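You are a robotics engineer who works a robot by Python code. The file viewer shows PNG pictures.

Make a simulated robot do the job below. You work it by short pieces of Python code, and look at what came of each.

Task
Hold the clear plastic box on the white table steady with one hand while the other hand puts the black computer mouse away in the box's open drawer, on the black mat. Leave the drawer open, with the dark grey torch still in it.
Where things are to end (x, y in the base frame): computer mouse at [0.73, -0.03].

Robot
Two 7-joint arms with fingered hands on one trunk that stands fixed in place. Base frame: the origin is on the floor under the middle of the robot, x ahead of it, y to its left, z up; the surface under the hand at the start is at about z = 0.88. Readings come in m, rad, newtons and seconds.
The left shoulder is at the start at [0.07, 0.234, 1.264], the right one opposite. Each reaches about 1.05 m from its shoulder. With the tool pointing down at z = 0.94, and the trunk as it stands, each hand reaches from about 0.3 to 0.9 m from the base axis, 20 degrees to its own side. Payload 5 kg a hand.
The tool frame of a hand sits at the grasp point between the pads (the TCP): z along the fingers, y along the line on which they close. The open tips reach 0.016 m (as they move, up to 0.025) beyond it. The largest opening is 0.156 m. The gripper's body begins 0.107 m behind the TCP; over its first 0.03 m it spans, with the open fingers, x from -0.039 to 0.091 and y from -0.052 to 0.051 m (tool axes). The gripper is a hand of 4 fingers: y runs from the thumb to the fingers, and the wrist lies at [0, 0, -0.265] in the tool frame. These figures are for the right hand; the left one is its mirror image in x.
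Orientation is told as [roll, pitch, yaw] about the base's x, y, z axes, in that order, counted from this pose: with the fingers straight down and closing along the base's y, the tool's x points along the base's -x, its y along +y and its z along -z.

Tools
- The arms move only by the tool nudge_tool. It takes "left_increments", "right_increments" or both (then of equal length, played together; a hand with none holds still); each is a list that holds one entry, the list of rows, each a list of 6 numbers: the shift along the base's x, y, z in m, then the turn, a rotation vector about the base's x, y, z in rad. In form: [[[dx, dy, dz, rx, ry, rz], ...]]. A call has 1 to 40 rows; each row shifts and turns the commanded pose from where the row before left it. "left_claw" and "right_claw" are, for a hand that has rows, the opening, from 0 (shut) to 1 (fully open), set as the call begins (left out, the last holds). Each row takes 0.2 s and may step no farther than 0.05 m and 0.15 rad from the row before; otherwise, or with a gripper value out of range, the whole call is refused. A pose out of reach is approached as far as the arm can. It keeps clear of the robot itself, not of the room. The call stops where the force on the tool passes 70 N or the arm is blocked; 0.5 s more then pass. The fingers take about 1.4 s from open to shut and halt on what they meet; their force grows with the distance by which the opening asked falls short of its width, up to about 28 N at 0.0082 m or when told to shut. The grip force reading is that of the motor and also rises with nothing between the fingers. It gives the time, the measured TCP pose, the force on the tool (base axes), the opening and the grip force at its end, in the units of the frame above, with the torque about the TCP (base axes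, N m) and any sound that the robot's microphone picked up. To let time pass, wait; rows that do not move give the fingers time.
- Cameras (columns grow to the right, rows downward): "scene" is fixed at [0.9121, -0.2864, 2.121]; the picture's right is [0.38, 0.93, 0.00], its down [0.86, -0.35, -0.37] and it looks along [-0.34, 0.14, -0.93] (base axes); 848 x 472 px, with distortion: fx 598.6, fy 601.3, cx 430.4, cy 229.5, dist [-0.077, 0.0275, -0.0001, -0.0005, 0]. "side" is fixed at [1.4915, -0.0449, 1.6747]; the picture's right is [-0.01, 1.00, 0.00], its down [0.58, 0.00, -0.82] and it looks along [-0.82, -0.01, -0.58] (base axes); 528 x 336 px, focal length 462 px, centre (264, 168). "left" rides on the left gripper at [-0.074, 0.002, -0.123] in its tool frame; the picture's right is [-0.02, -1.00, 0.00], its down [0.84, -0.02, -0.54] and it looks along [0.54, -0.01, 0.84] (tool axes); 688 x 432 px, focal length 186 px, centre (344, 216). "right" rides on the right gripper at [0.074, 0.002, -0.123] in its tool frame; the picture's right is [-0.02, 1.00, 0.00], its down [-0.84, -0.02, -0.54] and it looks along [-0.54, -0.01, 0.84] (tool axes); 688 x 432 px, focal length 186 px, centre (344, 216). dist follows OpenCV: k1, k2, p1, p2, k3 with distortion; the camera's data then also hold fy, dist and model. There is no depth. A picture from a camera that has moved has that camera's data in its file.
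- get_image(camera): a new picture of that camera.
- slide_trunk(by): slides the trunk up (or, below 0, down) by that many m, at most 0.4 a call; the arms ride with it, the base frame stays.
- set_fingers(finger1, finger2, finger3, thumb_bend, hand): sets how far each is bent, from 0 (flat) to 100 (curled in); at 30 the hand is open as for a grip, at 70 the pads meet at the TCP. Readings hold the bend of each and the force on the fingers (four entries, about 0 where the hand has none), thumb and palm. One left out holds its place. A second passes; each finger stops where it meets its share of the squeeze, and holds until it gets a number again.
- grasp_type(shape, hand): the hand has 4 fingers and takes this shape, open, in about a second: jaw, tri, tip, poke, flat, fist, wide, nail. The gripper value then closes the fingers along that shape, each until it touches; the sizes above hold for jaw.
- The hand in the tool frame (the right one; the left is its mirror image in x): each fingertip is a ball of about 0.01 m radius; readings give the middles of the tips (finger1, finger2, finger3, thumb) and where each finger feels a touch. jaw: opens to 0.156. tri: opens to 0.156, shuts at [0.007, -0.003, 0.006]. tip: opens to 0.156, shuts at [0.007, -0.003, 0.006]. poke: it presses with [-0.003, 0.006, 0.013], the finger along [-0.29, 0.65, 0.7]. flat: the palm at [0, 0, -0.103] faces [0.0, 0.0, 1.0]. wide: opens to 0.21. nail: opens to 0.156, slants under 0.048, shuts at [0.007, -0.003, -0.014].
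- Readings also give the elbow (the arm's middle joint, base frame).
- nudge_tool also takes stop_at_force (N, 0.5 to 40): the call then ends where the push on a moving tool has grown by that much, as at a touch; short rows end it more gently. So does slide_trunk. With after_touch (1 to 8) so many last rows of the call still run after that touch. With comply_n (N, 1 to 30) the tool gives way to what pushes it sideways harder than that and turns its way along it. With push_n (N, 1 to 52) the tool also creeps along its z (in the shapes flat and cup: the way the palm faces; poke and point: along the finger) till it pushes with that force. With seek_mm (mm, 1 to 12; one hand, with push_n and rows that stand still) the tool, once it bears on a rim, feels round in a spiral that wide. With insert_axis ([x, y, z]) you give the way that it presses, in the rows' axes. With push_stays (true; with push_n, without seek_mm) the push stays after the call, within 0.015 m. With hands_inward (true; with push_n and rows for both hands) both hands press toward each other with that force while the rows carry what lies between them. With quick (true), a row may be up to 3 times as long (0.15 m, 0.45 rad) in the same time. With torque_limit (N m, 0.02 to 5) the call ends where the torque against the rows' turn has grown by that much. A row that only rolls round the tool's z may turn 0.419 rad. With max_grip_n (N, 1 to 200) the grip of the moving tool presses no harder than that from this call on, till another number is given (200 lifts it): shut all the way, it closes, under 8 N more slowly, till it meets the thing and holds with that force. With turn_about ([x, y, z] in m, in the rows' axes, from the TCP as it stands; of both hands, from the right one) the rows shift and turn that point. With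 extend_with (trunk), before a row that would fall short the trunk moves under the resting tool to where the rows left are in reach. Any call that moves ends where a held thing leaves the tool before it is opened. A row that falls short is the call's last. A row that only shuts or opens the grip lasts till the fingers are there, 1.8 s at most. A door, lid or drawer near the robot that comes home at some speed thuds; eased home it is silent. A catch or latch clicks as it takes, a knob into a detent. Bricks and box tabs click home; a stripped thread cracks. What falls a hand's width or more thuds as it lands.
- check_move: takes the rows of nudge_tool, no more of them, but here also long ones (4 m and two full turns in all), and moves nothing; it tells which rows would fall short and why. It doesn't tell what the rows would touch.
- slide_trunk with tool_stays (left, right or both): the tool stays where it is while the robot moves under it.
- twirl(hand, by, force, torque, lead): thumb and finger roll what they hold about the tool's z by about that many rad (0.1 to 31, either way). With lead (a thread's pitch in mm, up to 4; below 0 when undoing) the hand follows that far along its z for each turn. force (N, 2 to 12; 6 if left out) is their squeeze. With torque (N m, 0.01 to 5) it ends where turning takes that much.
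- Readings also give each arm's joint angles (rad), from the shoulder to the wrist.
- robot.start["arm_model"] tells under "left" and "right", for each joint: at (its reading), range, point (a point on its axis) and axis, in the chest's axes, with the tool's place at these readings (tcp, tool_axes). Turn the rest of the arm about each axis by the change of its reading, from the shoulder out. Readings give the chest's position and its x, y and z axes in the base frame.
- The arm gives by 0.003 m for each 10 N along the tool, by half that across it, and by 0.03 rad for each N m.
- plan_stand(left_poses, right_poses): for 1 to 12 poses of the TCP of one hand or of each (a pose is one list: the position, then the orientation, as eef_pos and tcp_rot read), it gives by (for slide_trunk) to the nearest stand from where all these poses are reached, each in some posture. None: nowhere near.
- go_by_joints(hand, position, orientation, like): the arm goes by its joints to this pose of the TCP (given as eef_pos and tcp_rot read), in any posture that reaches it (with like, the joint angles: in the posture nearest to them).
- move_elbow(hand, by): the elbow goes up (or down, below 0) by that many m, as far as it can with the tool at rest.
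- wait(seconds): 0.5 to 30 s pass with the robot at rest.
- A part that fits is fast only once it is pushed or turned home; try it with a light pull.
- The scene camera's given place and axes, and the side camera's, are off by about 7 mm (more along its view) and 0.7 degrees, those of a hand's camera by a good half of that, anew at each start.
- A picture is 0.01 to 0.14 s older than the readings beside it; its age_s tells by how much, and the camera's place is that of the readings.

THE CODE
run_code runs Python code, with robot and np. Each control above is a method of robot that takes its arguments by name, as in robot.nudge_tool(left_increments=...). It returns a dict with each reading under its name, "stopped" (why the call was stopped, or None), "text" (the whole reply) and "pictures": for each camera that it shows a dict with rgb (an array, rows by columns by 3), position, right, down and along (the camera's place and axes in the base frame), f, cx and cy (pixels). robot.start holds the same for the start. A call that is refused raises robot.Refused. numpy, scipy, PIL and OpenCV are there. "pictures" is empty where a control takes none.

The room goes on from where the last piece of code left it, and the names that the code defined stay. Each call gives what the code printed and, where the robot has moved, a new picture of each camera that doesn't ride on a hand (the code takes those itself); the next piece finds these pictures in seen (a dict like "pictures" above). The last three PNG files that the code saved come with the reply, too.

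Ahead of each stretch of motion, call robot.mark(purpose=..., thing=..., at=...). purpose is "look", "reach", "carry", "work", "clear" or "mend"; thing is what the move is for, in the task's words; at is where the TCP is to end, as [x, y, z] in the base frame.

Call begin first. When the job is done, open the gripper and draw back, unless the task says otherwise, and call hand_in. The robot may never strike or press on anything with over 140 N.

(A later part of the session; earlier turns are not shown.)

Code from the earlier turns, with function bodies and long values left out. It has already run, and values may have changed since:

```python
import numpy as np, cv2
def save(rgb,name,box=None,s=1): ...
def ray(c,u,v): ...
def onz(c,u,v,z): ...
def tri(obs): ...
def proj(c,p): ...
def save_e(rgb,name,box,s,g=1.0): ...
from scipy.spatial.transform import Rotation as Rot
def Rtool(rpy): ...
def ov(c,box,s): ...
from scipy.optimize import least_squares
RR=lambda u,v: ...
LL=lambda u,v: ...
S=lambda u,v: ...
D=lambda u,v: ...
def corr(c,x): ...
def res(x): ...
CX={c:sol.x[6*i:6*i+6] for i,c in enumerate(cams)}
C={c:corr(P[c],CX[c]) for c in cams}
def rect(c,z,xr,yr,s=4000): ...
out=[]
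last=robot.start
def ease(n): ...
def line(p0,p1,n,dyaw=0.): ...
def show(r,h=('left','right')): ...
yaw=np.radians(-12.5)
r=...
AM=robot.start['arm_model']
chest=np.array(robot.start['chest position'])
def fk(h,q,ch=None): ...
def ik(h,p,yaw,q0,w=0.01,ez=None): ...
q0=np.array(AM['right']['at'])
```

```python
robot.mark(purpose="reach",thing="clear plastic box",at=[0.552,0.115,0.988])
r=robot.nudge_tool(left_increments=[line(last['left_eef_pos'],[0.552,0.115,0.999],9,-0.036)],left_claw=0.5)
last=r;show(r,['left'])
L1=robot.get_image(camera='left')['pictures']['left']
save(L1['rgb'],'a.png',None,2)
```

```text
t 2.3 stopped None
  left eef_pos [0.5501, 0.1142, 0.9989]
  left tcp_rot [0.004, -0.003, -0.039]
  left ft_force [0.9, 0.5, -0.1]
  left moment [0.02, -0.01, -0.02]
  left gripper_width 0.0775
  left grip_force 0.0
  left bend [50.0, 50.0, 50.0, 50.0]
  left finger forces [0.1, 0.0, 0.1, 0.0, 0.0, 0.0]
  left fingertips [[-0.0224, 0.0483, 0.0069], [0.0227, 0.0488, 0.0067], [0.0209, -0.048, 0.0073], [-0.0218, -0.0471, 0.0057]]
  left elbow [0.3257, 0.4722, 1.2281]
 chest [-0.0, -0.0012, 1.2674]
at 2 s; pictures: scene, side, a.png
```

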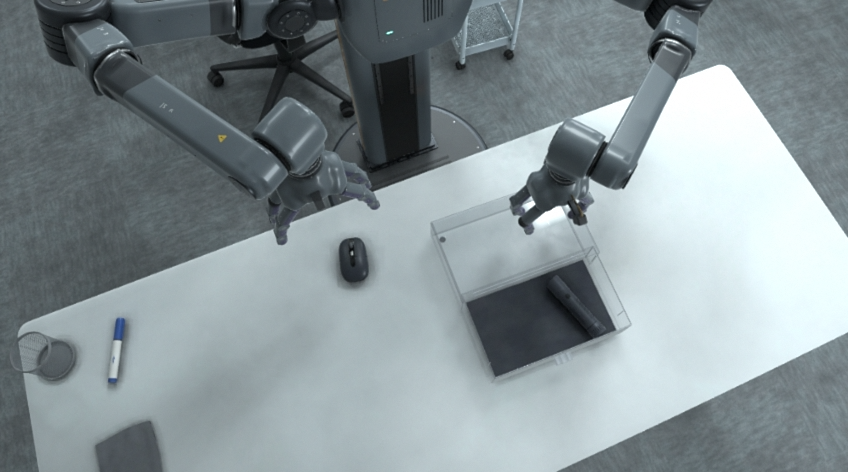

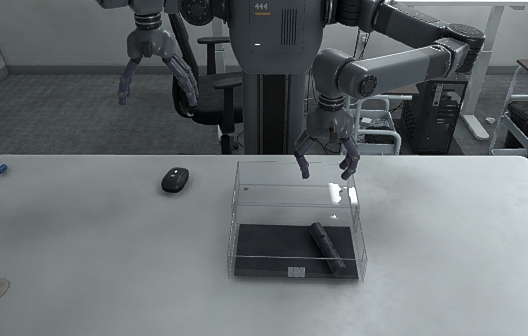

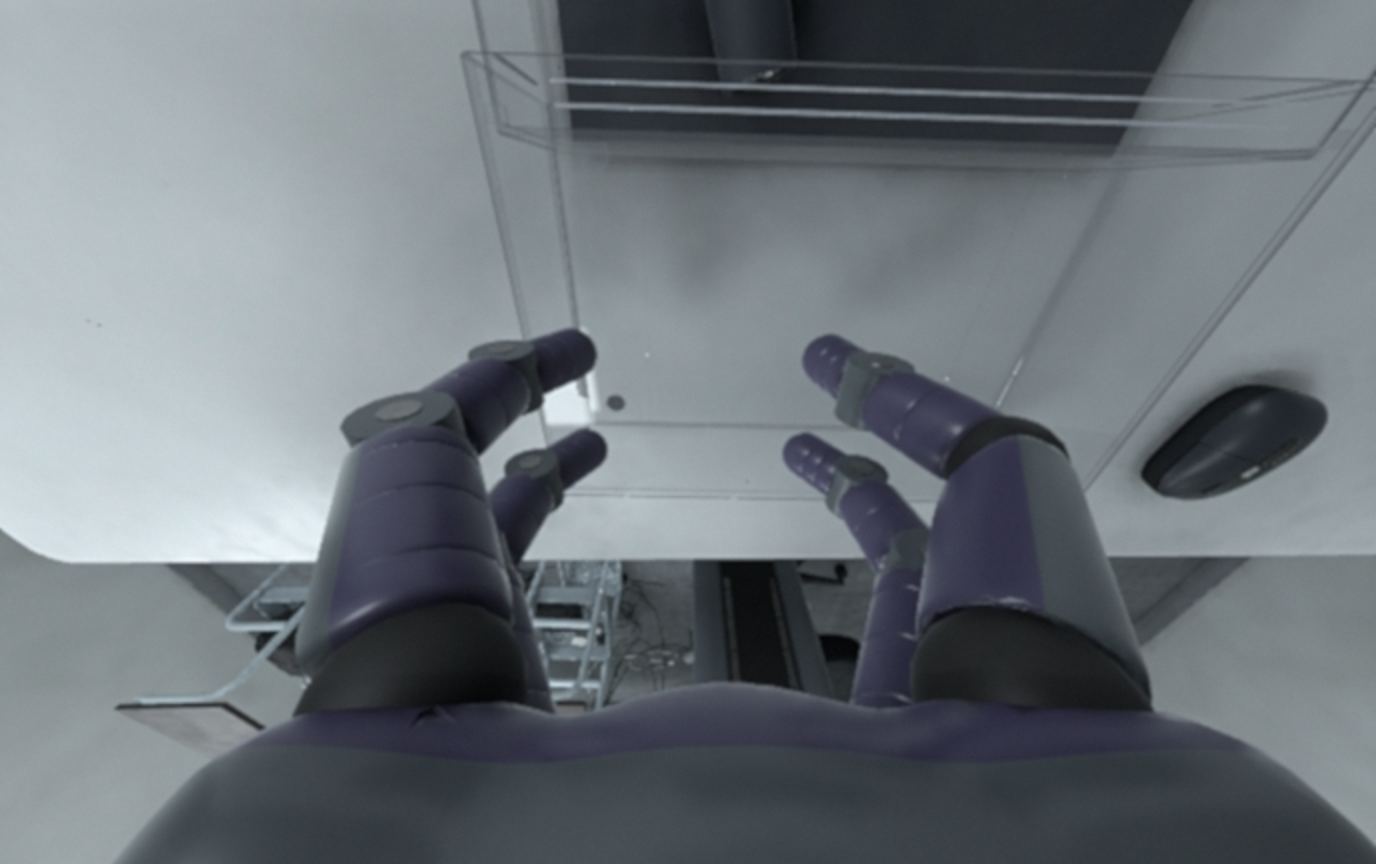

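```python
sd=corr(seen['side'],CX['side'])
# frontal rectification of the left hand at x = 0.572, to measure the knuckles' width
def rectx(c,x,yr,zr,s=4000):
    ys=np.arange(yr[0],yr[1],1/s);zs=np.arange(zr[1],zr[0],-1/s)
    Z,Y=np.meshgrid(zs,ys,indexing='ij')
    q=np.stack([np.full_like(Y,x),Y,Z],-1)-c['position']
    d=q@c['along'];xx=q@c['right']/d;yy=q@c['down']/d
    return cv2.remap(np.asarray(c['rgb']),(c['cx']+c['f']*xx).astype(np.float32),(c['cy']+c['f']*yy).astype(np.float32),cv2.INTER_CUBIC)
im=rectx(sd,0.572,(0.0142,0.2142),(0.9589,1.1589),5000).copy()
for k in range(0,1000,50):
    im[k,::6]=(255,0,0);im[::6,k]=(255,0,0)
save(im,'a.png')
robot.mark(purpose="work",thing="clear plastic box",at=[0.55,0.114,0.981])
r=robot.nudge_tool(left_increments=[[[0,0,-0.007,0,0,0],[0,0,-0.004,0,0,0],[0]*6,[0]*6,[0]*6]],push_n=8,push_stays=True)
last=r;print(r['text'])
```

```text
time: 3.5
left_eef_pos: [0.551, 0.1136, 0.9831]
left_tcp_rot: [0.004, -0.002, -0.039]
left_ft_force: [0.4, 0.2, 9.1]
left_mean force: [0.19, 0.3, 7.4]
left_still pressing with: 8
left_moment: [0.15, 0.07, -0.02]
left_gripper_width: 0.0775
left_grip_force: 0.0
left_shape: jaw
left_bend: [50.0, 50.0, 50.0, 50.0]
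left_finger forces: [2.5, 3.2, 3.1, 0.1, 0.1, 0.1]
left_fingertips: [[-0.0221, 0.0482, 0.0056], [0.0221, 0.0485, 0.006], [0.0226, -0.0481, 0.006], [-0.0218, -0.0471, 0.0057]]
left_touch: [[-0.0211, 0.0504, 0.0183], [0.0224, 0.0497, 0.0173], [0.0236, -0.0492, 0.0171], -]
left_joint angles: [1.368, 0.836, -1.377, 1.78, -1.696, 1.642, -0.682]
left_elbow: [0.3248, 0.4734, 1.2229]
right_eef_pos: [0.4404, -0.3039, 1.1471]
right_tcp_rot: [0.001, 0.001, 0.0]
right_ft_force: [0.4, -0.1, -0.3]
right_mean force: [0.29, 0.0, -0.13]
right_moment: [0.01, 0.01, 0.04]
right_gripper_width: 0.156
right_grip_force: 0.0
right_shape: jaw
right_bend: [30.0, 30.0, 30.0, 30.0]
right_finger forces: [0.1, 0.0, 0.0, 0.1, 0.0, 0.1]
right_fingertips: [[0.0215, 0.0875, 0.0055], [-0.0223, 0.0867, 0.0058], [-0.0216, -0.0873, 0.006], [0.0215, -0.0872, 0.0057]]
right_joint angles: [-0.005, 1.927, 0.223, 2.091, -1.155, 1.573, 2.133]
right_elbow: [0.1015, -0.5596, 1.3948]
left joints allow a turn about the tool's z of: [2.269, -3.665]
trunk travel left (down, up): [-0.65, 0.29]
chest position: [-0.0005, -0.0012, 1.2675]
chest axes: [[1.0, 0.0, 0.0004], [0.0, 1.0, 0.0002], [-0.0004, -0.0002, 1.0]]
at 3 s; pictures: scene, side, a.png
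```

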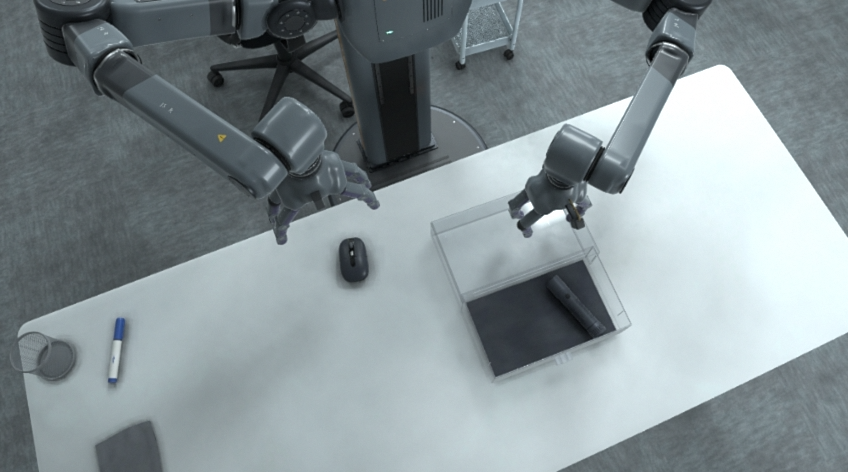

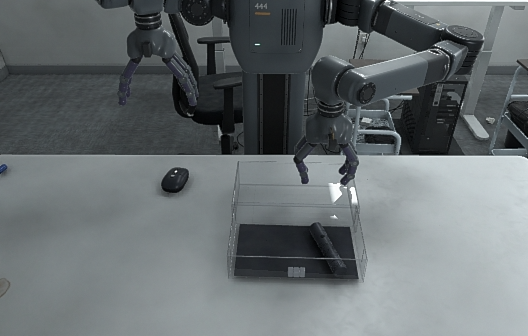

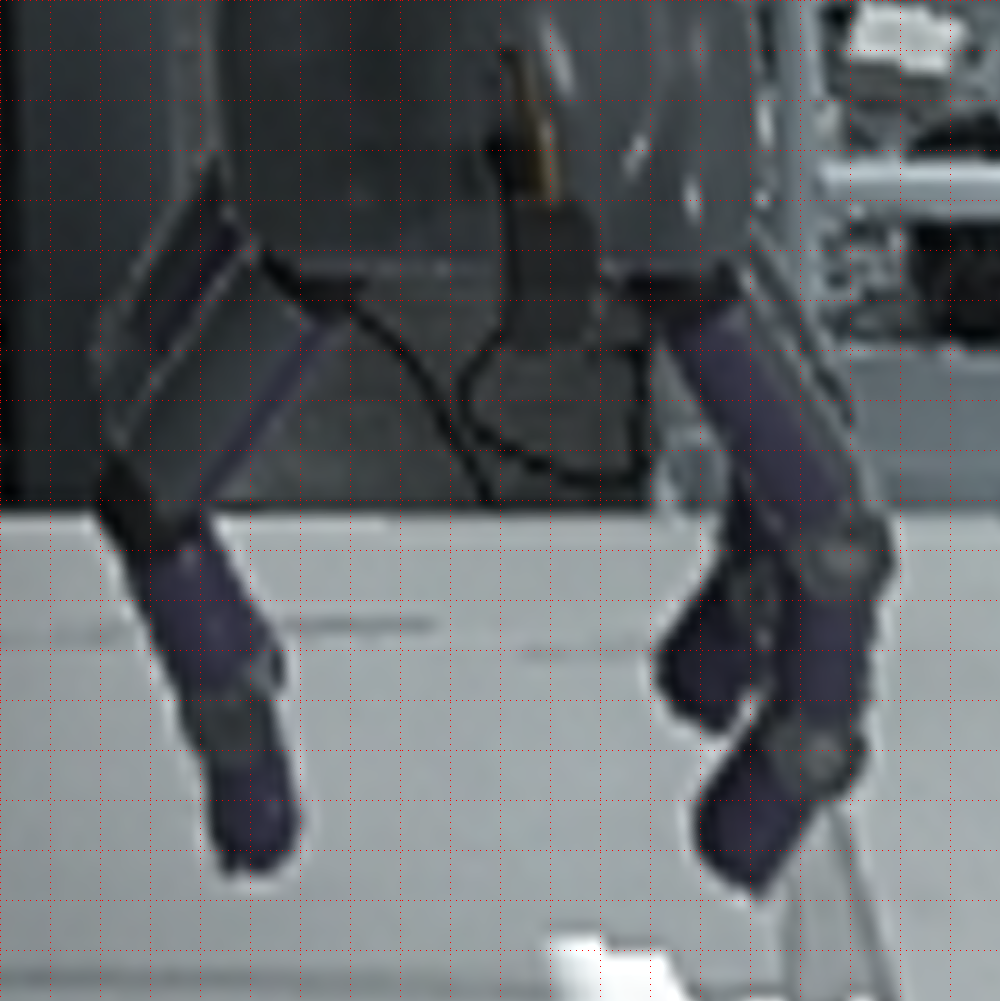

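```python
for u,v in [(868,503),(905,435),(1150,3)]:
    c,uu,vv=LL(u,v); print('wall top',onz(C['left'],uu,vv,0.959))
qg,e=ik('right',np.array([0.457,-0.2875,0.975]),yaw,np.array([0.5,1.3,-0.5,2.1,-1.75,1.7,2.44]),ez=1.19,w=0.003)
print(qg,e)
robot.mark(purpose="reach",thing="black computer mouse",at=[0.457,-0.2875,0.9])
r=robot.go_by_joints(hand='right',position=[0.457,-0.2875,0.975],orientation=[0,0,float(yaw)],like=[float(a) for a in qg])
last=r;print(r['text'])
R1=robot.get_image(camera='right')['pictures']['right']
save(R1['rgb'],'a.png',None,2)
```

```text
wall top [ 0.6322 -0.1098  0.959 ]
wall top [ 0.6546 -0.1101  0.959 ]
wall top [ 0.7618 -0.1143  0.959 ]
[ 0.5015  1.3253 -0.4905  2.116  -1.743   1.7017  2.4401] 2.0037227710742894e-07
time: 5.9
left_eef_pos: [0.5511, 0.1138, 0.9833]
left_tcp_rot: [-0.001, 0.0, -0.037]
left_ft_force: [0.5, 1.8, 8.1]
left_still pressing with: 8
left_moment: [0.05, 0.18, -0.05]
left_gripper_width: 0.0778
left_grip_force: 0.1
left_shape: jaw
left_bend: [50.0, 50.0, 50.0, 50.0]
left_finger forces: [0.1, 3.8, 3.9, 0.0, 0.0, 0.0]
left_fingertips: [[-0.022, 0.0489, 0.0058], [0.0221, 0.0485, 0.006], [0.0218, -0.0489, 0.0056], [-0.0221, -0.0494, 0.0055]]
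left_touch: [-, [0.0224, 0.0499, 0.0179], [0.0222, -0.05, 0.0179], -]
left_joint angles: [1.372, 0.836, -1.372, 1.78, -1.691, 1.646, -0.682]
left_elbow: [0.3244, 0.4734, 1.2207]
right_eef_pos: [0.4562, -0.2877, 0.9752]
right_tcp_rot: [-0.003, 0.0, -0.218]
right_ft_force: [-0.4, -0.4, -0.6]
right_moment: [0.0, -0.02, -0.02]
right_gripper_width: 0.156
right_grip_force: 0.1
right_shape: jaw
right_bend: [30.0, 30.0, 30.0, 30.0]
right_finger forces: [0.0, 0.1, 0.1, 0.1, 0.1, 0.1]
right_fingertips: [[0.0215, 0.0875, 0.0055], [-0.0223, 0.0867, 0.0058], [-0.0216, -0.0873, 0.006], [0.0215, -0.0872, 0.0057]]
right_joint angles: [0.485, 1.307, -0.469, 2.114, -1.756, 1.719, 2.44]
right_elbow: [0.1452, -0.5712, 1.1835]
trunk travel left (down, up): [-0.65, 0.29]
chest position: [-0.0001, 0.0, 1.2652]
chest axes: [[1.0, 0.0, 0.0004], [0.0, 1.0, 0.0001], [-0.0004, -0.0001, 1.0]]
at 6 s; pictures: scene, side, a.png
```

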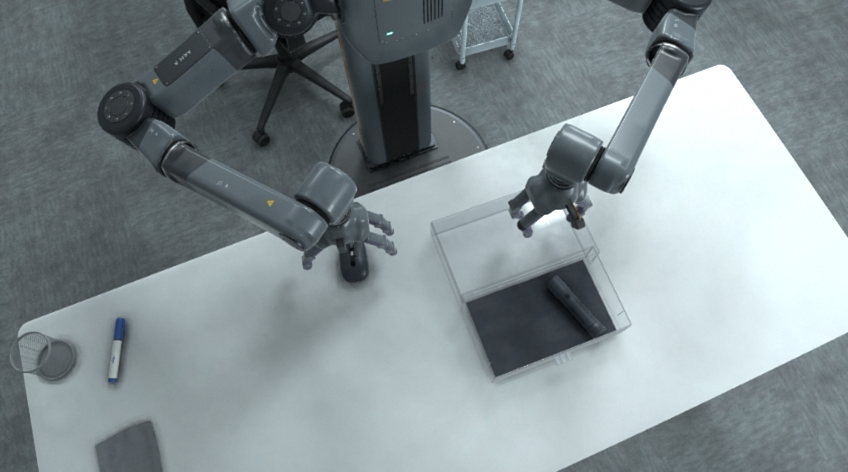

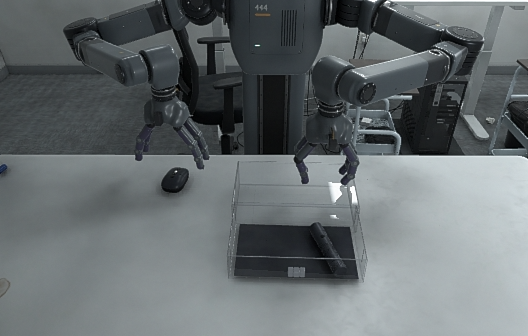

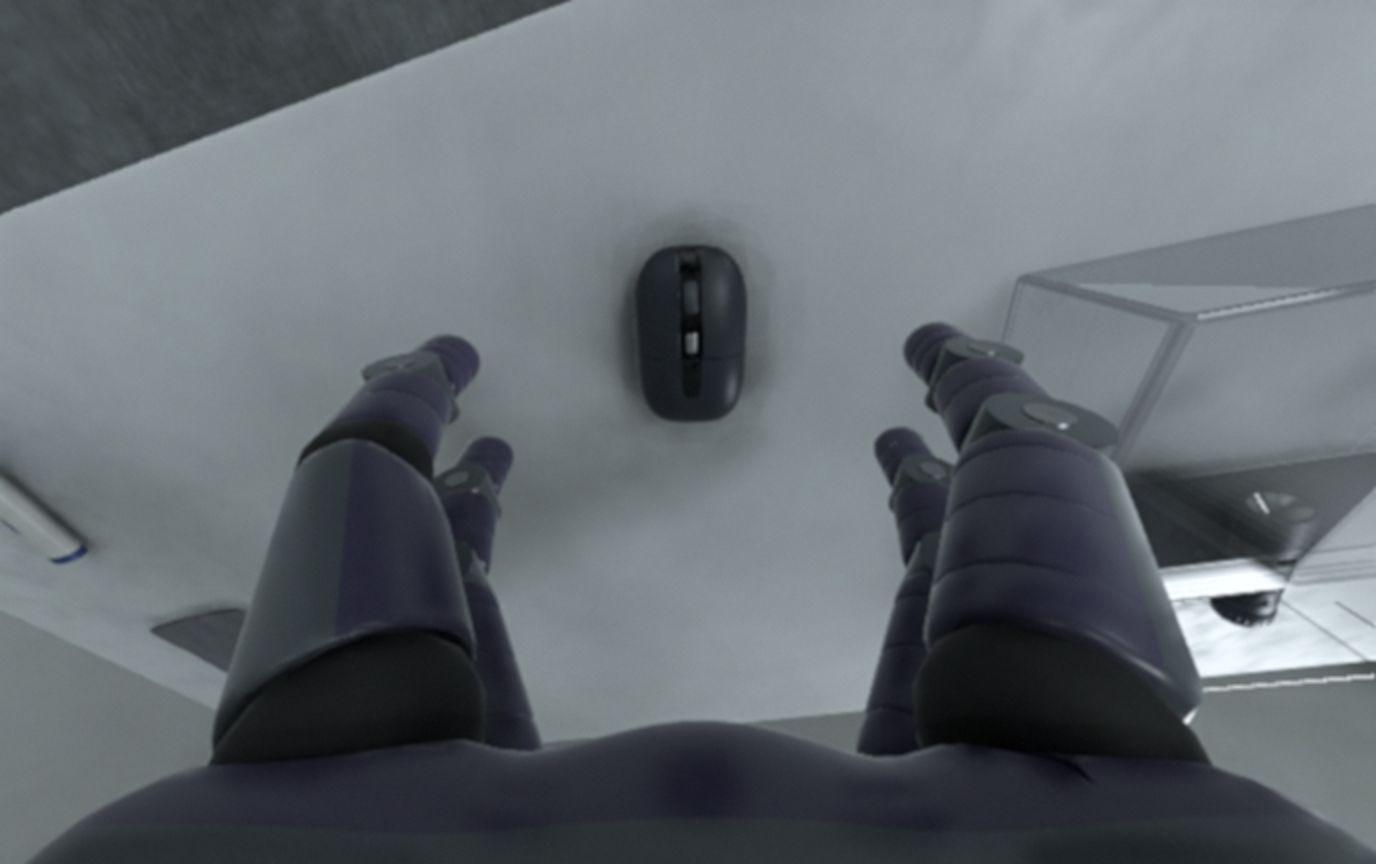

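```python
R1c=corr(R1,CX['right']);L1c=corr(L1,CX['left'])
im=rect(R1c,0.893,(0.38,0.54),(-0.35,-0.23)).copy()
im=np.clip(im.astype(float)*1.8,0,255).astype(np.uint8)
a=np.array([np.cos(yaw),np.sin(yaw)]);b=np.array([-a[1],a[0]]);c0=np.array([0.457,-0.2875])
pl=[c0+i*.05*a+j*.03*b for i,j in [(1,1),(1,-1),(-1,-1),(-1,1)]]
cv2.polylines(im,[np.array([[(p[1]+.35)*4000,(p[0]-.38)*4000] for p in pl]).astype(np.int32)],True,(255,0,0),1)
save(im,'a.png',None,1.5)
save_e(L1['rgb'],'b.png',(550,170,688,270),8,0.6)
print(tri([(R1c,692/2-.5,343/2-.5),(L1c,1250/2-.5,472/2-.5),(C['scene'],351.25,252.5)]))
p=np.array(last['right_eef_pos'])
r=robot.check_move(right_increments=[[[0.001,0,-0.074,0,0,0],[0,0,0.11,0,0,0],[0.273,0.2595,0,0,0,-yaw-0.036],[0,0,-0.10,0,0,0],[0,0,0.15,0,0,0]]])
print(r['text'])
```

```text
(array([ 0.4481, -0.2847,  0.9156]), [0.0005430754086750004, 0.0004241683361075261, 0.0006621846142496327])
every row is in reach
right fingertips at the last pose, as now bent (base frame): [[0.712, 0.06, 1.055], [0.756, 0.058, 1.055], [0.75, -0.116, 1.055], [0.706, -0.114, 1.055]]
at 6 s; pictures: scene, side, a.png, b.png
```

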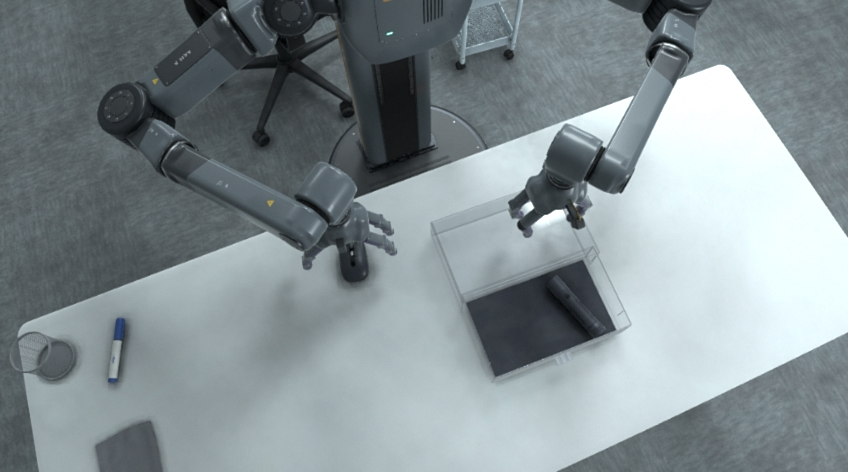

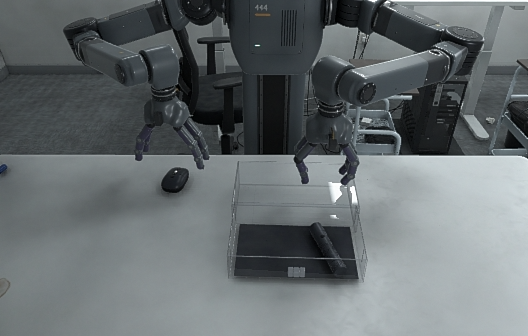

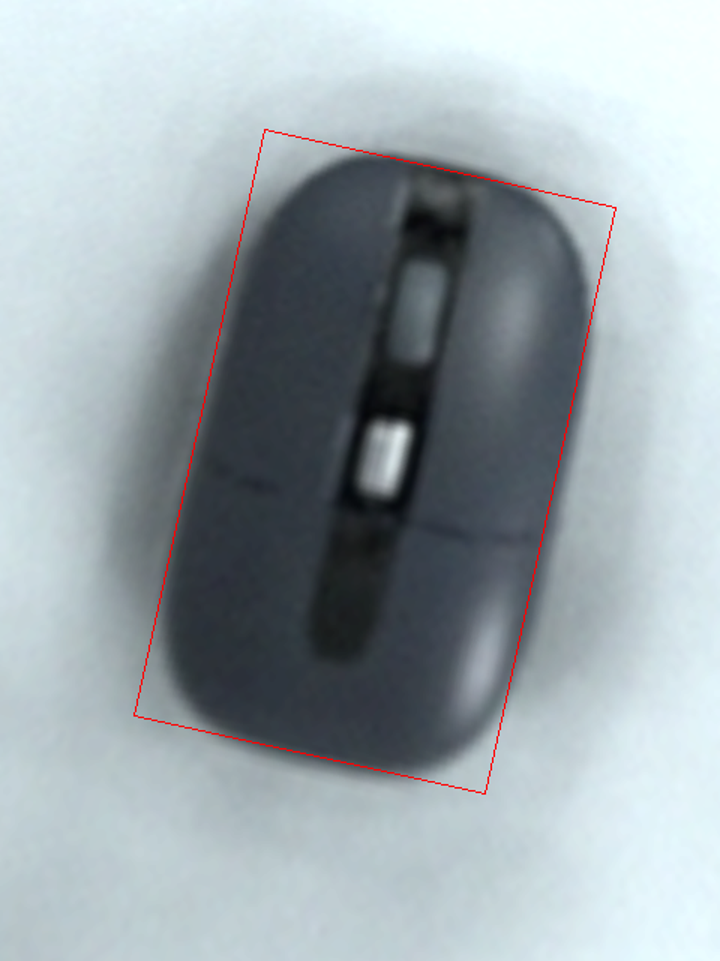

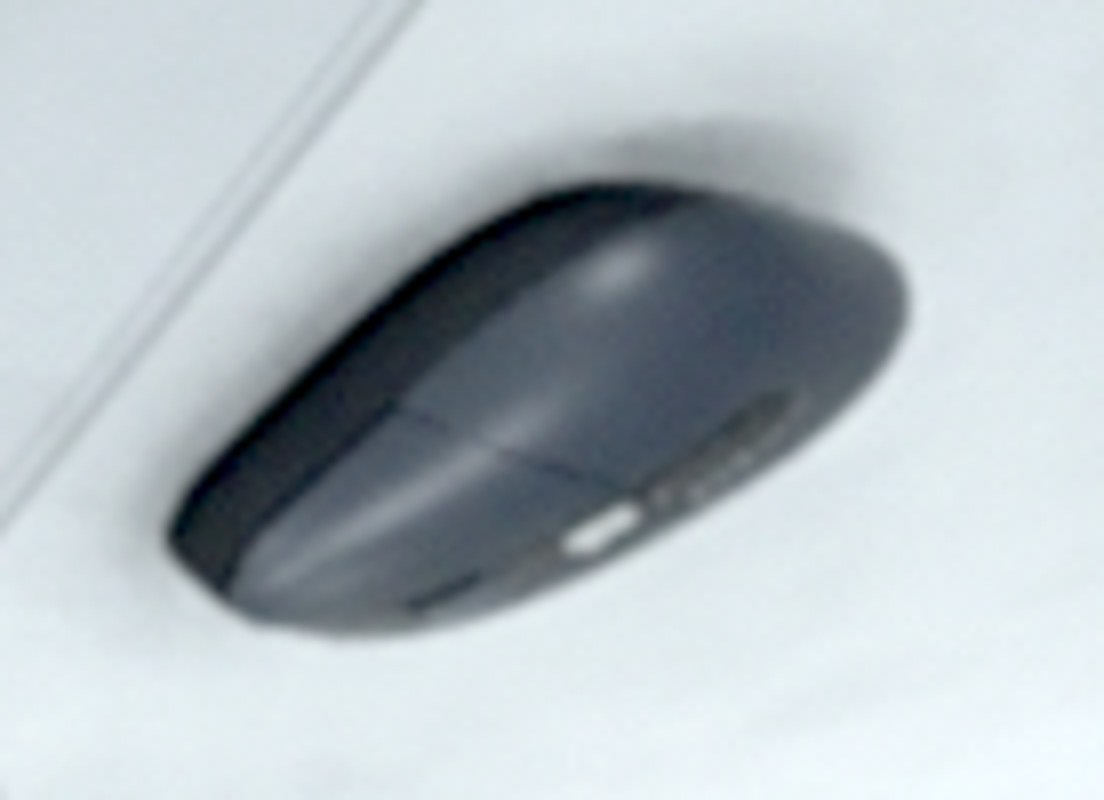

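```python
robot.mark(purpose="reach",thing="black computer mouse",at=[0.4575,-0.2868,0.901])
r=robot.nudge_tool(right_increments=[line(last['right_eef_pos'],[0.4575,-0.2868,0.901],6)],right_claw=0.52)
show(r,['right'])
if r['stopped'] is None and abs(r['right_ft_force'][2])<4:
    r=robot.nudge_tool(right_increments=[[[0]*6]],right_claw=0.0,max_grip_n=12)
last=r;print(r['text'])
R2=robot.get_image(camera='right')['pictures']['right']
save(R2['rgb'],'a.png',None,2)
```

```text
t 7.7 stopped None
  right eef_pos [0.4584, -0.287, 0.9002]
  right tcp_rot [-0.003, 0.0, -0.22]
  right ft_force [0.3, 0.1, 0.8]
  right moment [-0.01, 0.0, 0.02]
  right gripper_width 0.0779
  right grip_force 0.1
  right bend [51.0, 51.0, 51.0, 49.0]
  right finger forces [0.1, 0.1, 0.0, 0.0, 0.1, 0.1]
  right fingertips [[0.0222, 0.0459, 0.0068], [-0.0217, 0.0464, 0.006], [-0.0219, -0.046, 0.0063], [0.0218, -0.051, 0.007]]
  right elbow [0.1403, -0.5658, 1.171]
 chest [0.0, 0.0, 1.2652]
time: 9.4
left_eef_pos: [0.5511, 0.1135, 0.9832]
left_tcp_rot: [0.004, -0.001, -0.041]
left_ft_force: [0.3, 1.1, 8.3]
left_mean force: [-0.03, 0.5, 7.79]
left_still pressing with: 8
left_moment: [0.09, 0.2, -0.03]
left_gripper_width: 0.0779
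left_grip_force: 0.1
left_shape: jaw
left_bend: [50.0, 50.0, 50.0, 50.0]
left_finger forces: [0.0, 5.2, 3.6, 0.0, 0.1, 0.1]
left_fingertips: [[-0.0215, 0.0478, 0.0059], [0.0219, 0.0489, 0.007], [0.0218, -0.0489, 0.0056], [-0.0221, -0.0494, 0.0055]]
left_touch: [-, [0.0216, 0.0497, 0.0179], [0.0222, -0.0498, 0.0173], -]
left_joint angles: [1.374, 0.833, -1.374, 1.778, -1.691, 1.649, -0.682]
left_elbow: [0.3269, 0.4713, 1.2191]
right_eef_pos: [0.4583, -0.2871, 0.9]
right_tcp_rot: [-0.003, 0.0, -0.218]
right_ft_force: [-0.5, 0.4, -0.6]
right_mean force: [0.31, -0.02, 0.14]
right_moment: [0.03, 0.0, 0.0]
right_gripper_width: 0.0543
right_grip_force: 11.7
right_shape: jaw
right_bend: [57.0, 56.0, 55.0, 56.0]
right_finger forces: [10.3, 10.9, 11.0, 0.1, 10.0, 0.0]
right_fingertips: [[0.0224, 0.0358, 0.0062], [-0.022, 0.0374, 0.0056], [-0.0227, -0.0374, 0.0063], [0.0216, -0.0362, 0.0055]]
right_touch: [[0.0219, 0.0286, 0.0048], [-0.0209, 0.0297, 0.0046], [-0.0211, -0.031, 0.0066], [0.022, -0.0308, 0.0045]]
right_joint angles: [0.391, 1.29, -0.541, 2.08, -1.864, 1.583, 2.426]
right_elbow: [0.1397, -0.5667, 1.1698]
right joints allow a turn about the tool's z of: [0.524, -5.411]
trunk travel left (down, up): [-0.65, 0.29]
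chest position: [-0.0001, -0.0001, 1.2652]
chest axes: [[1.0, 0.0, 0.0004], [0.0, 1.0, 0.0003], [-0.0004, -0.0003, 1.0]]
at 9 s; pictures: scene, side, a.png
```

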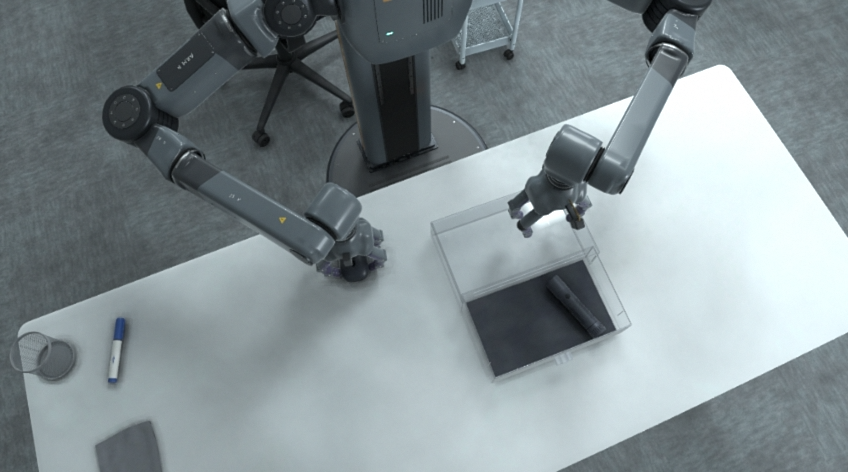

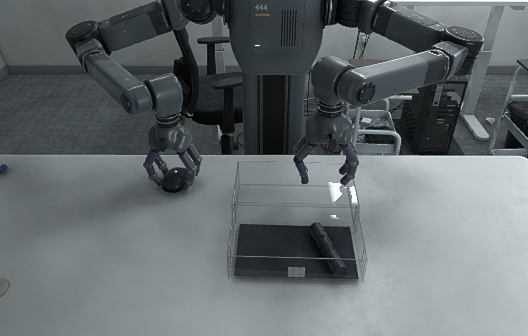

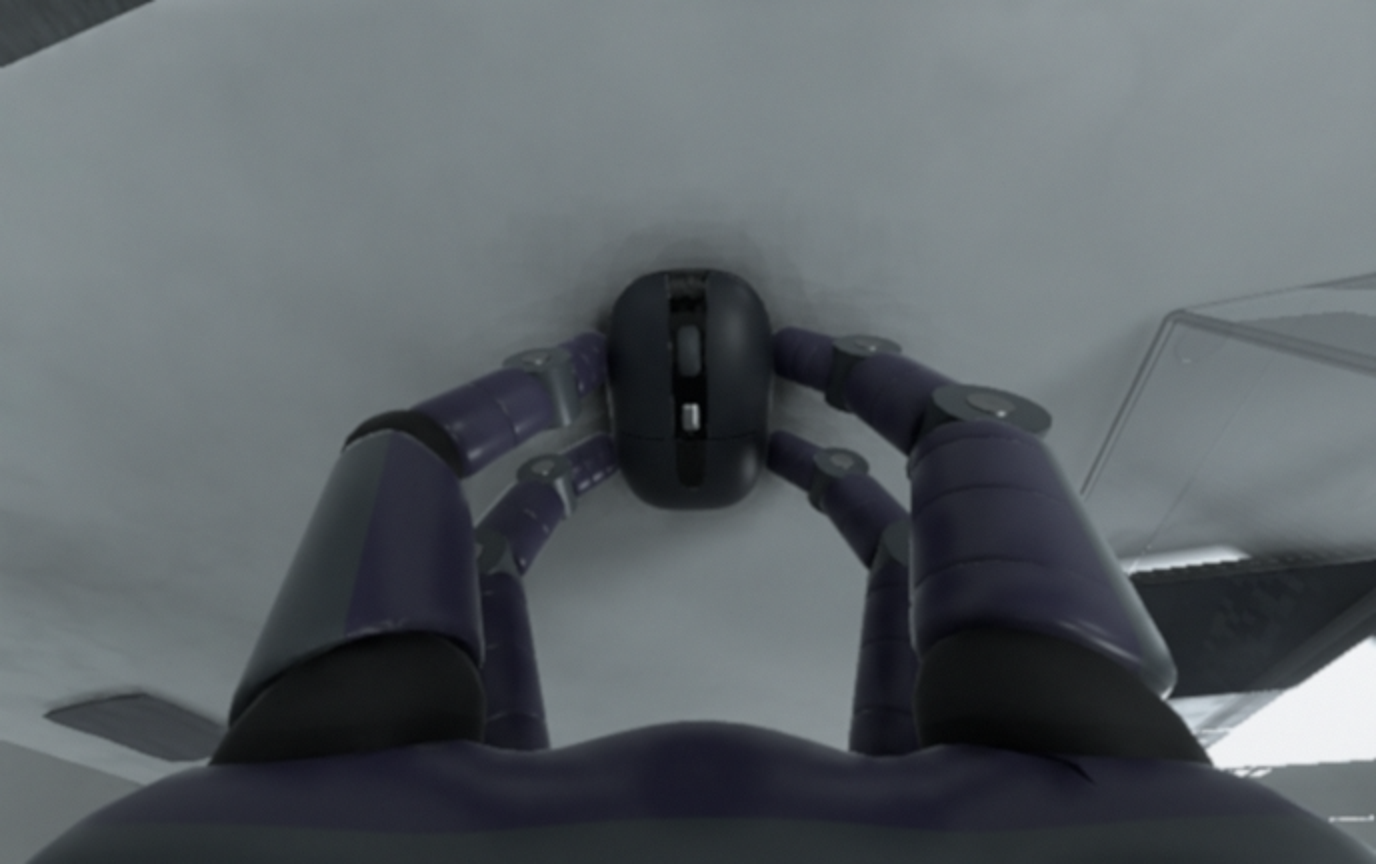

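```python
def sm(t): t=np.clip(t,0,1); return 0.5-0.5*np.cos(np.pi*t)
p0=np.array(last['right_eef_pos']);n=16;t=np.linspace(0,1,n+1)
sxy=sm((t-0.13)/0.87);z=p0[2]+(1.025-p0[2])*sm(t/0.42)-0.022*sm((t-0.7)/0.3)
g=np.array([0.731,-0.028])
path=np.column_stack([p0[0]+(g[0]-p0[0])*sxy,p0[1]+(g[1]-p0[1])*sxy,z,0*t,0*t,(0.218-0.038)*sxy])
rows=np.diff(path,axis=0);print(path[:,:3],np.linalg.norm(rows[:,:3],axis=1).max())
robot.mark(purpose="carry",thing="black computer mouse",at=[0.731,-0.028,0.911])
r=robot.nudge_tool(right_increments=[rows.tolist()])
last=r;print(r['text'])
R3=robot.get_image(camera='right')['pictures']['right']
save(R3['rgb'],'a.png',None,2)
L3=robot.get_image(camera='left')['pictures']['left']
save(L3['rgb'],'b.png',None,2)
```

```text
[[ 0.4583 -0.2871  0.9   ]
 [ 0.4583 -0.2871  0.9067]
 [ 0.4583 -0.2871  0.9254]
 [ 0.4612 -0.2843  0.952 ]
 [ 0.4709 -0.2751  0.9809]
 [ 0.4869 -0.26    1.0059]
 [ 0.5083 -0.2396  1.0215]
 [ 0.5341 -0.2151  1.025 ]
 [ 0.5629 -0.1877  1.025 ]
 [ 0.5934 -0.1587  1.025 ]
 [ 0.624  -0.1297  1.025 ]
 [ 0.653  -0.1021  1.025 ]
 [ 0.6791 -0.0773  1.0235]
 [ 0.7009 -0.0566  1.0182]
 [ 0.7173 -0.041   1.0112]
 [ 0.7275 -0.0313  1.0053]
 [ 0.731  -0.028   1.003 ]] 0.0421297829552008
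time: 13.1
left_eef_pos: [0.551, 0.1134, 0.9831]
left_tcp_rot: [0.001, -0.001, -0.039]
left_ft_force: [-0.5, -0.1, 7.6]
left_still pressing with: 8
left_moment: [-0.01, 0.17, -0.05]
left_gripper_width: 0.0777
left_grip_force: 0.1
left_shape: jaw
left_bend: [50.0, 50.0, 50.0, 50.0]
left_finger forces: [0.7, 2.7, 4.0, 0.0, 0.0, 0.0]
left_fingertips: [[-0.0221, 0.0491, 0.0059], [0.0222, 0.0475, 0.006], [0.0218, -0.0489, 0.0056], [-0.0221, -0.0494, 0.0055]]
left_touch: [[-0.022, 0.0501, 0.0173], [0.0225, 0.0498, 0.0168], [0.0221, -0.0499, 0.0168], -]
left_joint angles: [1.372, 0.836, -1.372, 1.78, -1.689, 1.648, -0.682]
left_elbow: [0.3273, 0.4744, 1.2204]
right_eef_pos: [0.7307, -0.0275, 1.0026]
right_tcp_rot: [-0.002, 0.001, -0.039]
right_ft_force: [-0.1, -0.4, -0.9]
right_moment: [0.0, -0.02, -0.03]
right_gripper_width: 0.0543
right_grip_force: 12.1
right_shape: jaw
right_bend: [57.0, 56.0, 55.0, 56.0]
right_finger forces: [10.3, 10.8, 11.1, 0.0, 10.0, 0.0]
right_fingertips: [[0.0224, 0.0358, 0.0062], [-0.022, 0.0374, 0.0056], [-0.0227, -0.0374, 0.0063], [0.0216, -0.0362, 0.0055]]
right_touch: [[0.0216, 0.0291, 0.0054], [-0.0211, 0.0303, 0.0046], [-0.0206, -0.031, 0.0063], [0.0227, -0.0306, 0.0043]]
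right_joint angles: [1.367, 0.276, -1.155, 0.969, -1.943, 1.747, 2.231]
right_elbow: [0.4137, -0.3008, 1.2072]
right joints allow a turn about the tool's z of: [0.698, -5.236]
trunk travel left (down, up): [-0.65, 0.29]
chest position: [0.0002, 0.0002, 1.265]
chest axes: [[1.0, 0.0, 0.0002], [0.0, 1.0, 0.0001], [-0.0002, -0.0001, 1.0]]
at 13 s; pictures: scene, side, a.png, b.png
```

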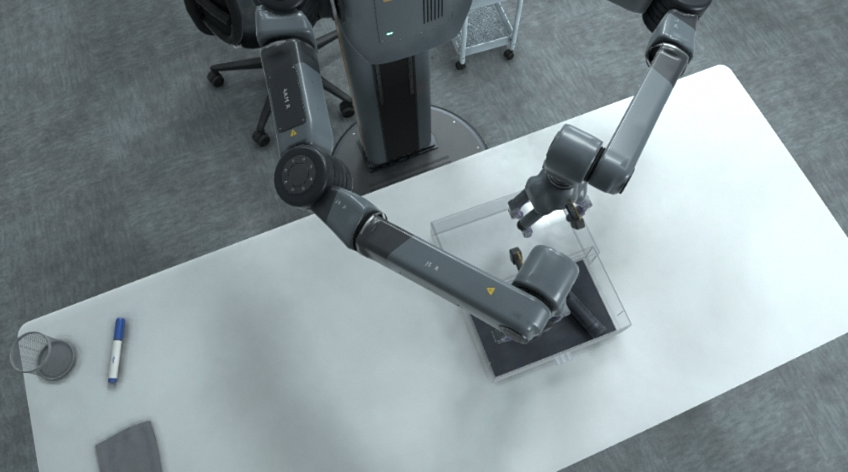

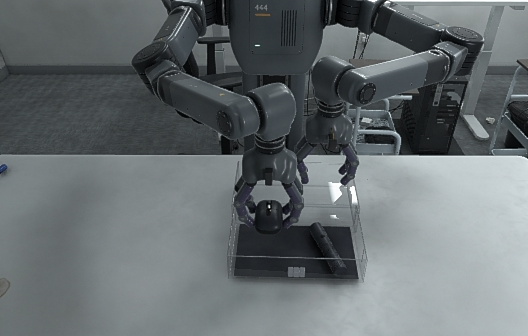

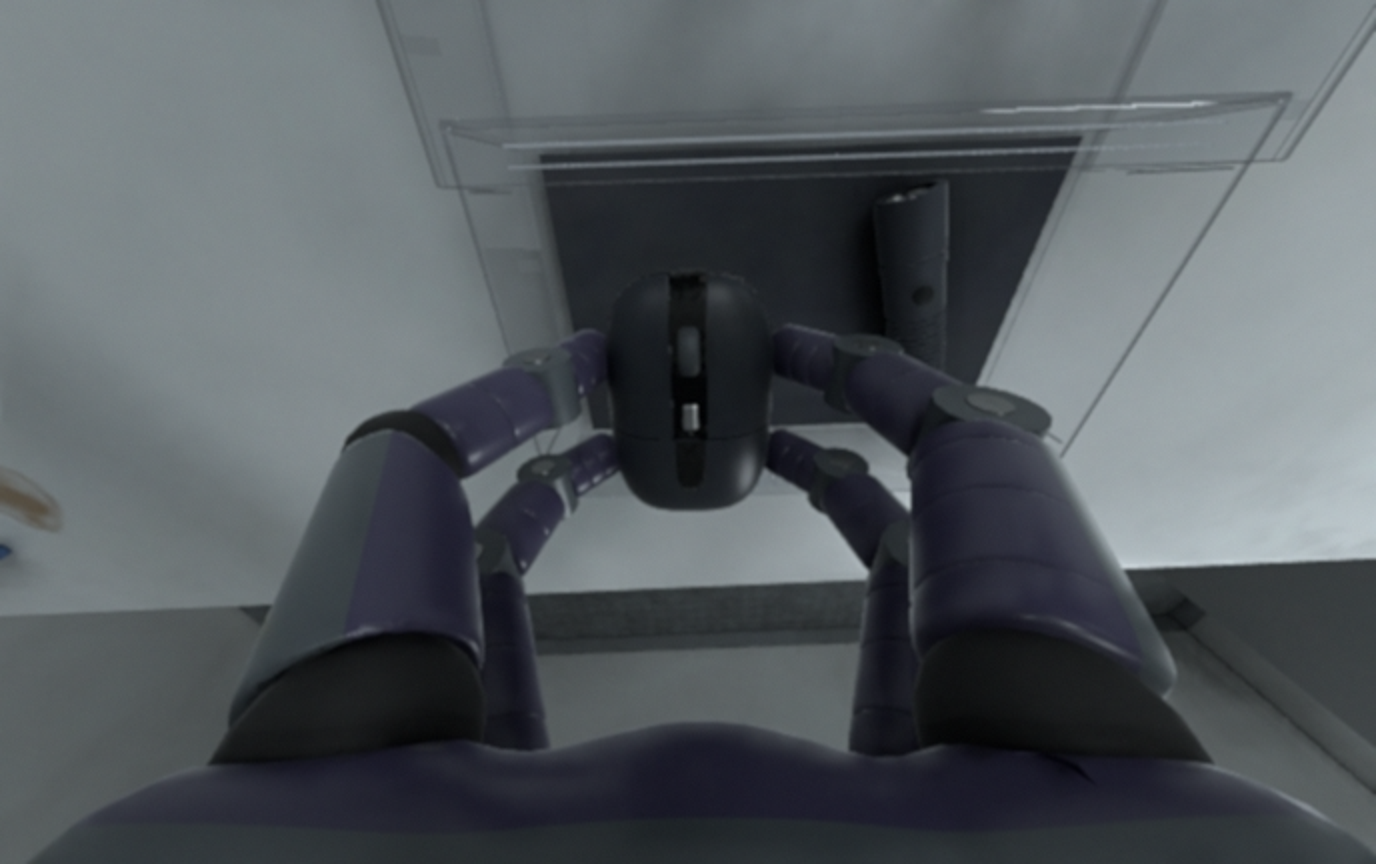

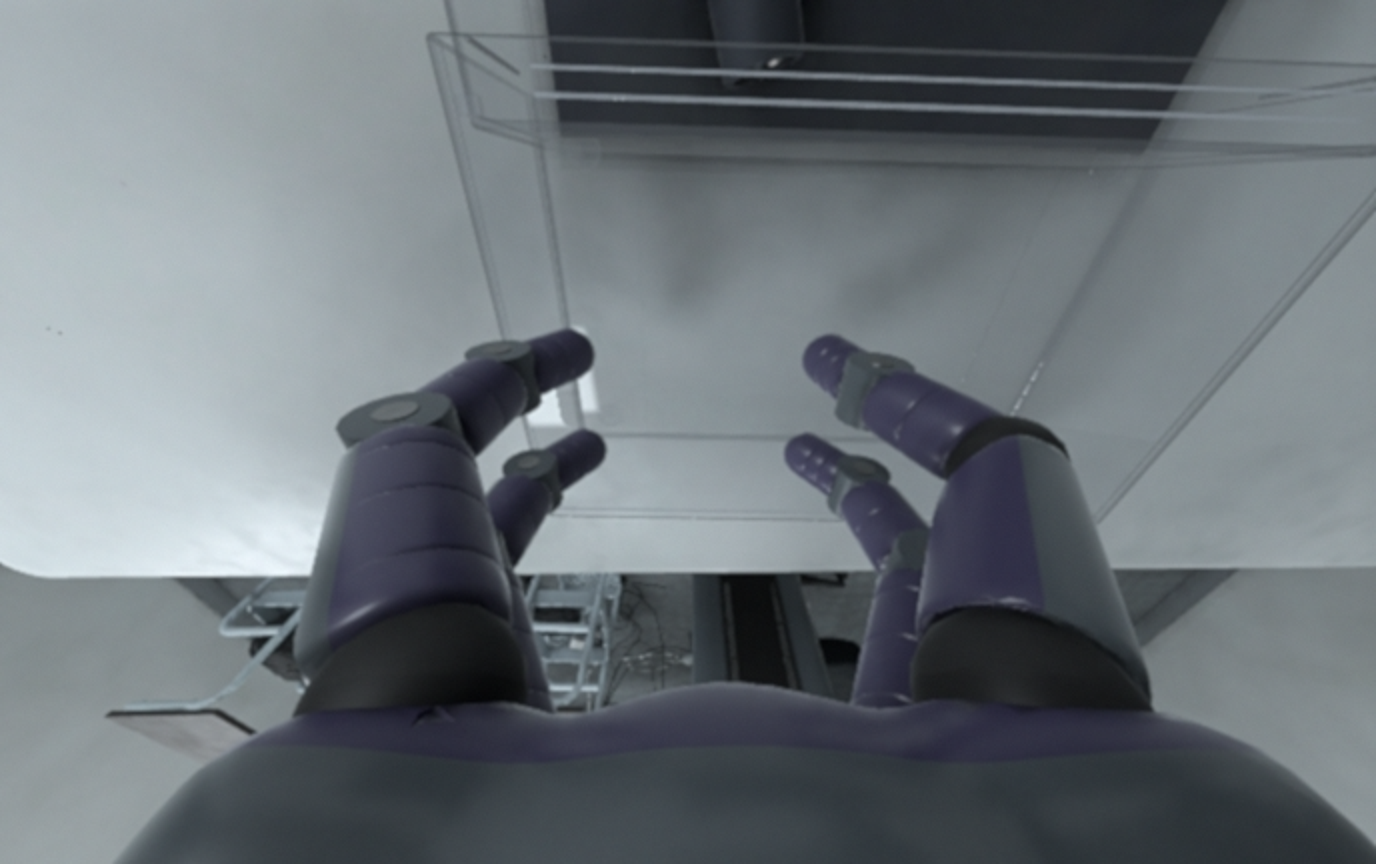

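```python
R3c=corr(R3,CX['right'])
for u,v in [(444,124),(465,195),(505,345),(540,455)]:
    print('wall',onz(R3c,u/2-.5,v/2-.5,0.959))
for u,v in [(437,186),(1288,158)]: print('top edge',onz(R3c,u/2-.5,v/2-.5,0.9655))
for u,v in [(540,155),(1082,137),(594,428)]: print('mat',onz(R3c,u/2-.5,v/2-.5,0.891))
sd=corr(seen['side'],CX['side'])
im=rectx(sd,0.753,(-0.1283,0.0717),(0.9626,1.1626),5000).copy()
im=np.clip(im*1.5,0,255).astype(np.uint8)
for k in range(0,1000,50):
    im[k,::6]=(255,0,0);im[::6,k]=(255,0,0)
save(im,'a.png')
```

```text
wall [ 0.6328 -0.1063  0.959 ]
wall [ 0.6536 -0.1072  0.959 ]
wall [ 0.7123 -0.1118  0.959 ]
wall [ 0.7757 -0.1136  0.959 ]
top edge [ 0.6505 -0.1129  0.9655]
top edge [0.6626 0.1869 0.9655]
mat [ 0.6375 -0.0968  0.891 ]
mat [0.6487 0.1745 0.891 ]
mat [ 0.8014 -0.1032  0.891 ]
at 13 s; pictures: a.png
```

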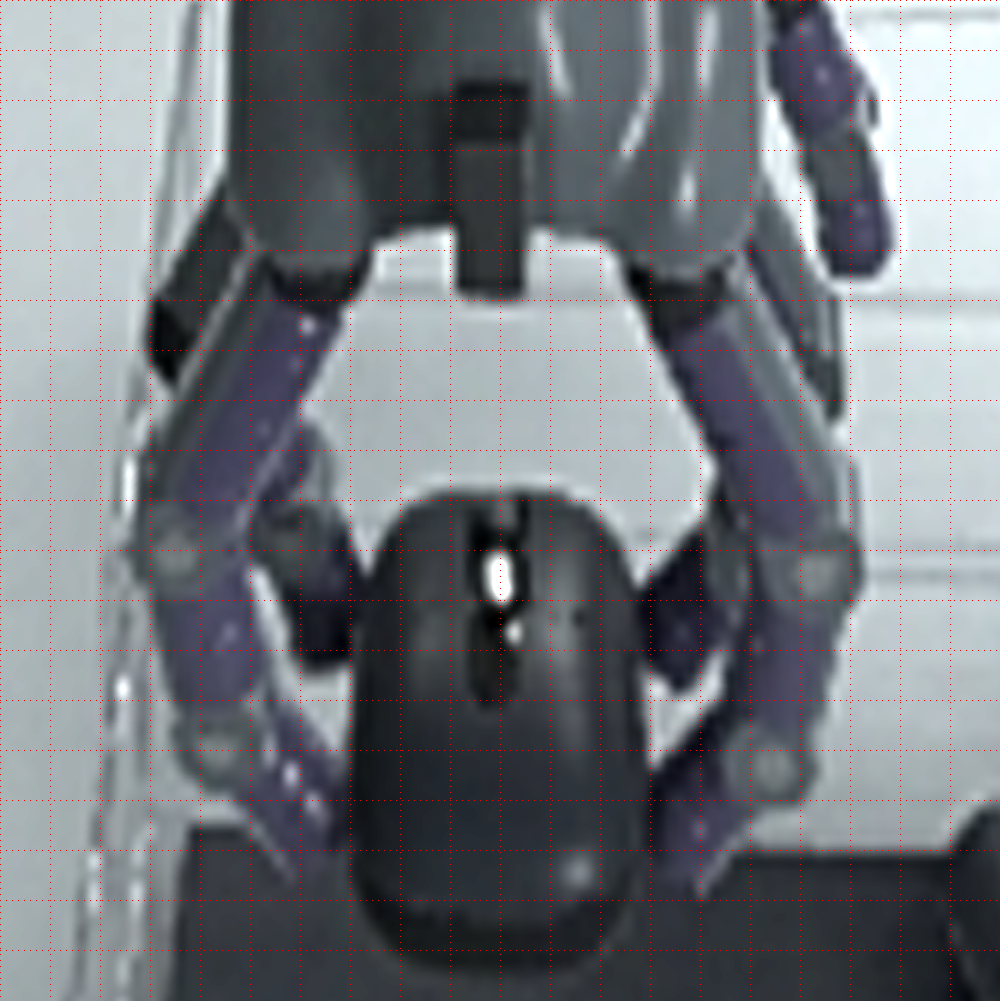

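```python
robot.mark(purpose="carry",thing="black computer mouse",at=[0.731,-0.0275,0.911])
r=robot.nudge_tool(right_increments=[line([0,0,1.0026],[0,0,0.919],8)])
show(r,['right'])
if r['stopped'] is None and np.linalg.norm(r['right_ft_force'])<3:
    r=robot.nudge_tool(right_increments=[[[0,0,-0.003,0,0,0]]*2+[[0,0,-0.0015,0,0,0]]*4],stop_at_force=2.0)
last=r;print(r['text'])
R4=robot.get_image(camera='right')['pictures']['right']
save(R4['rgb'],'a.png',None,2)
```

```text
t 15.2 stopped None
  right eef_pos [0.7308, -0.0283, 0.9196]
  right tcp_rot [-0.002, -0.001, -0.039]
  right ft_force [0.0, -0.4, -0.7]
  right moment [-0.03, 0.02, -0.01]
  right gripper_width 0.0543
  right grip_force 12.2
  right bend [57.0, 56.0, 55.0, 56.0]
  right finger forces [10.3, 10.8, 11.0, 0.1, 10.0, 0.0]
  right fingertips [[0.0224, 0.0358, 0.0062], [-0.022, 0.0374, 0.0056], [-0.0227, -0.0374, 0.0063], [0.0216, -0.0362, 0.0055]]
  right elbow [0.4046, -0.3013, 1.1723]
 chest [0.0001, 0.0001, 1.2651]
time: 17.1
left_eef_pos: [0.551, 0.1134, 0.983]
left_tcp_rot: [0.0, -0.001, -0.039]
left_ft_force: [0.0, -0.1, 7.5]
left_still pressing with: 8
left_moment: [-0.05, 0.15, -0.01]
left_gripper_width: 0.0778
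left_grip_force: 0.0
left_shape: jaw
left_bend: [50.0, 50.0, 50.0, 50.0]
left_finger forces: [0.1, 3.0, 4.1, 0.1, 0.1, 0.1]
left_fingertips: [[-0.0222, 0.0483, 0.0064], [0.022, 0.0487, 0.005], [0.0218, -0.0489, 0.0056], [-0.0221, -0.0494, 0.0055]]
left_touch: [-, [0.022, 0.0497, 0.0175], [0.0219, -0.0497, 0.0168], -]
left_joint angles: [1.372, 0.836, -1.372, 1.78, -1.689, 1.646, -0.682]
left_elbow: [0.3273, 0.4744, 1.2204]
right_eef_pos: [0.731, -0.027, 0.9103]
right_tcp_rot: [-0.002, -0.001, -0.039]
right_ft_force: [1.3, -0.7, 0.4]
right_moment: [-0.01, -0.01, 0.05]
right_gripper_width: 0.0543
right_grip_force: 12.2
right_shape: jaw
right_bend: [57.0, 56.0, 56.0, 56.0]
right_finger forces: [10.5, 11.0, 11.1, 0.0, 10.5, 0.0]
right_fingertips: [[0.0224, 0.0358, 0.0062], [-0.022, 0.0374, 0.0056], [-0.0227, -0.0374, 0.0063], [0.0216, -0.0362, 0.0055]]
right_touch: [[0.0226, 0.0288, 0.0049], [-0.0212, 0.0306, 0.0051], [-0.0205, -0.0317, 0.0061], [0.0223, -0.0305, 0.0045]]
right_joint angles: [1.262, 0.272, -1.203, 0.941, -1.979, 1.613, 2.215]
right_elbow: [0.4043, -0.2965, 1.1705]
right joints allow a turn about the tool's z of: [0.873, -5.236]
trunk travel left (down, up): [-0.65, 0.29]
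chest position: [0.0001, 0.0002, 1.265]
chest axes: [[1.0, 0.0, 0.0003], [0.0, 1.0, 0.0], [-0.0003, 0.0, 1.0]]
stopped in row 6 (right hand): the force on the tool changed by as much as was asked; the commanded pose now lies on the row's line, as far along as the tool got
at 17 s; pictures: scene, side, a.png
```

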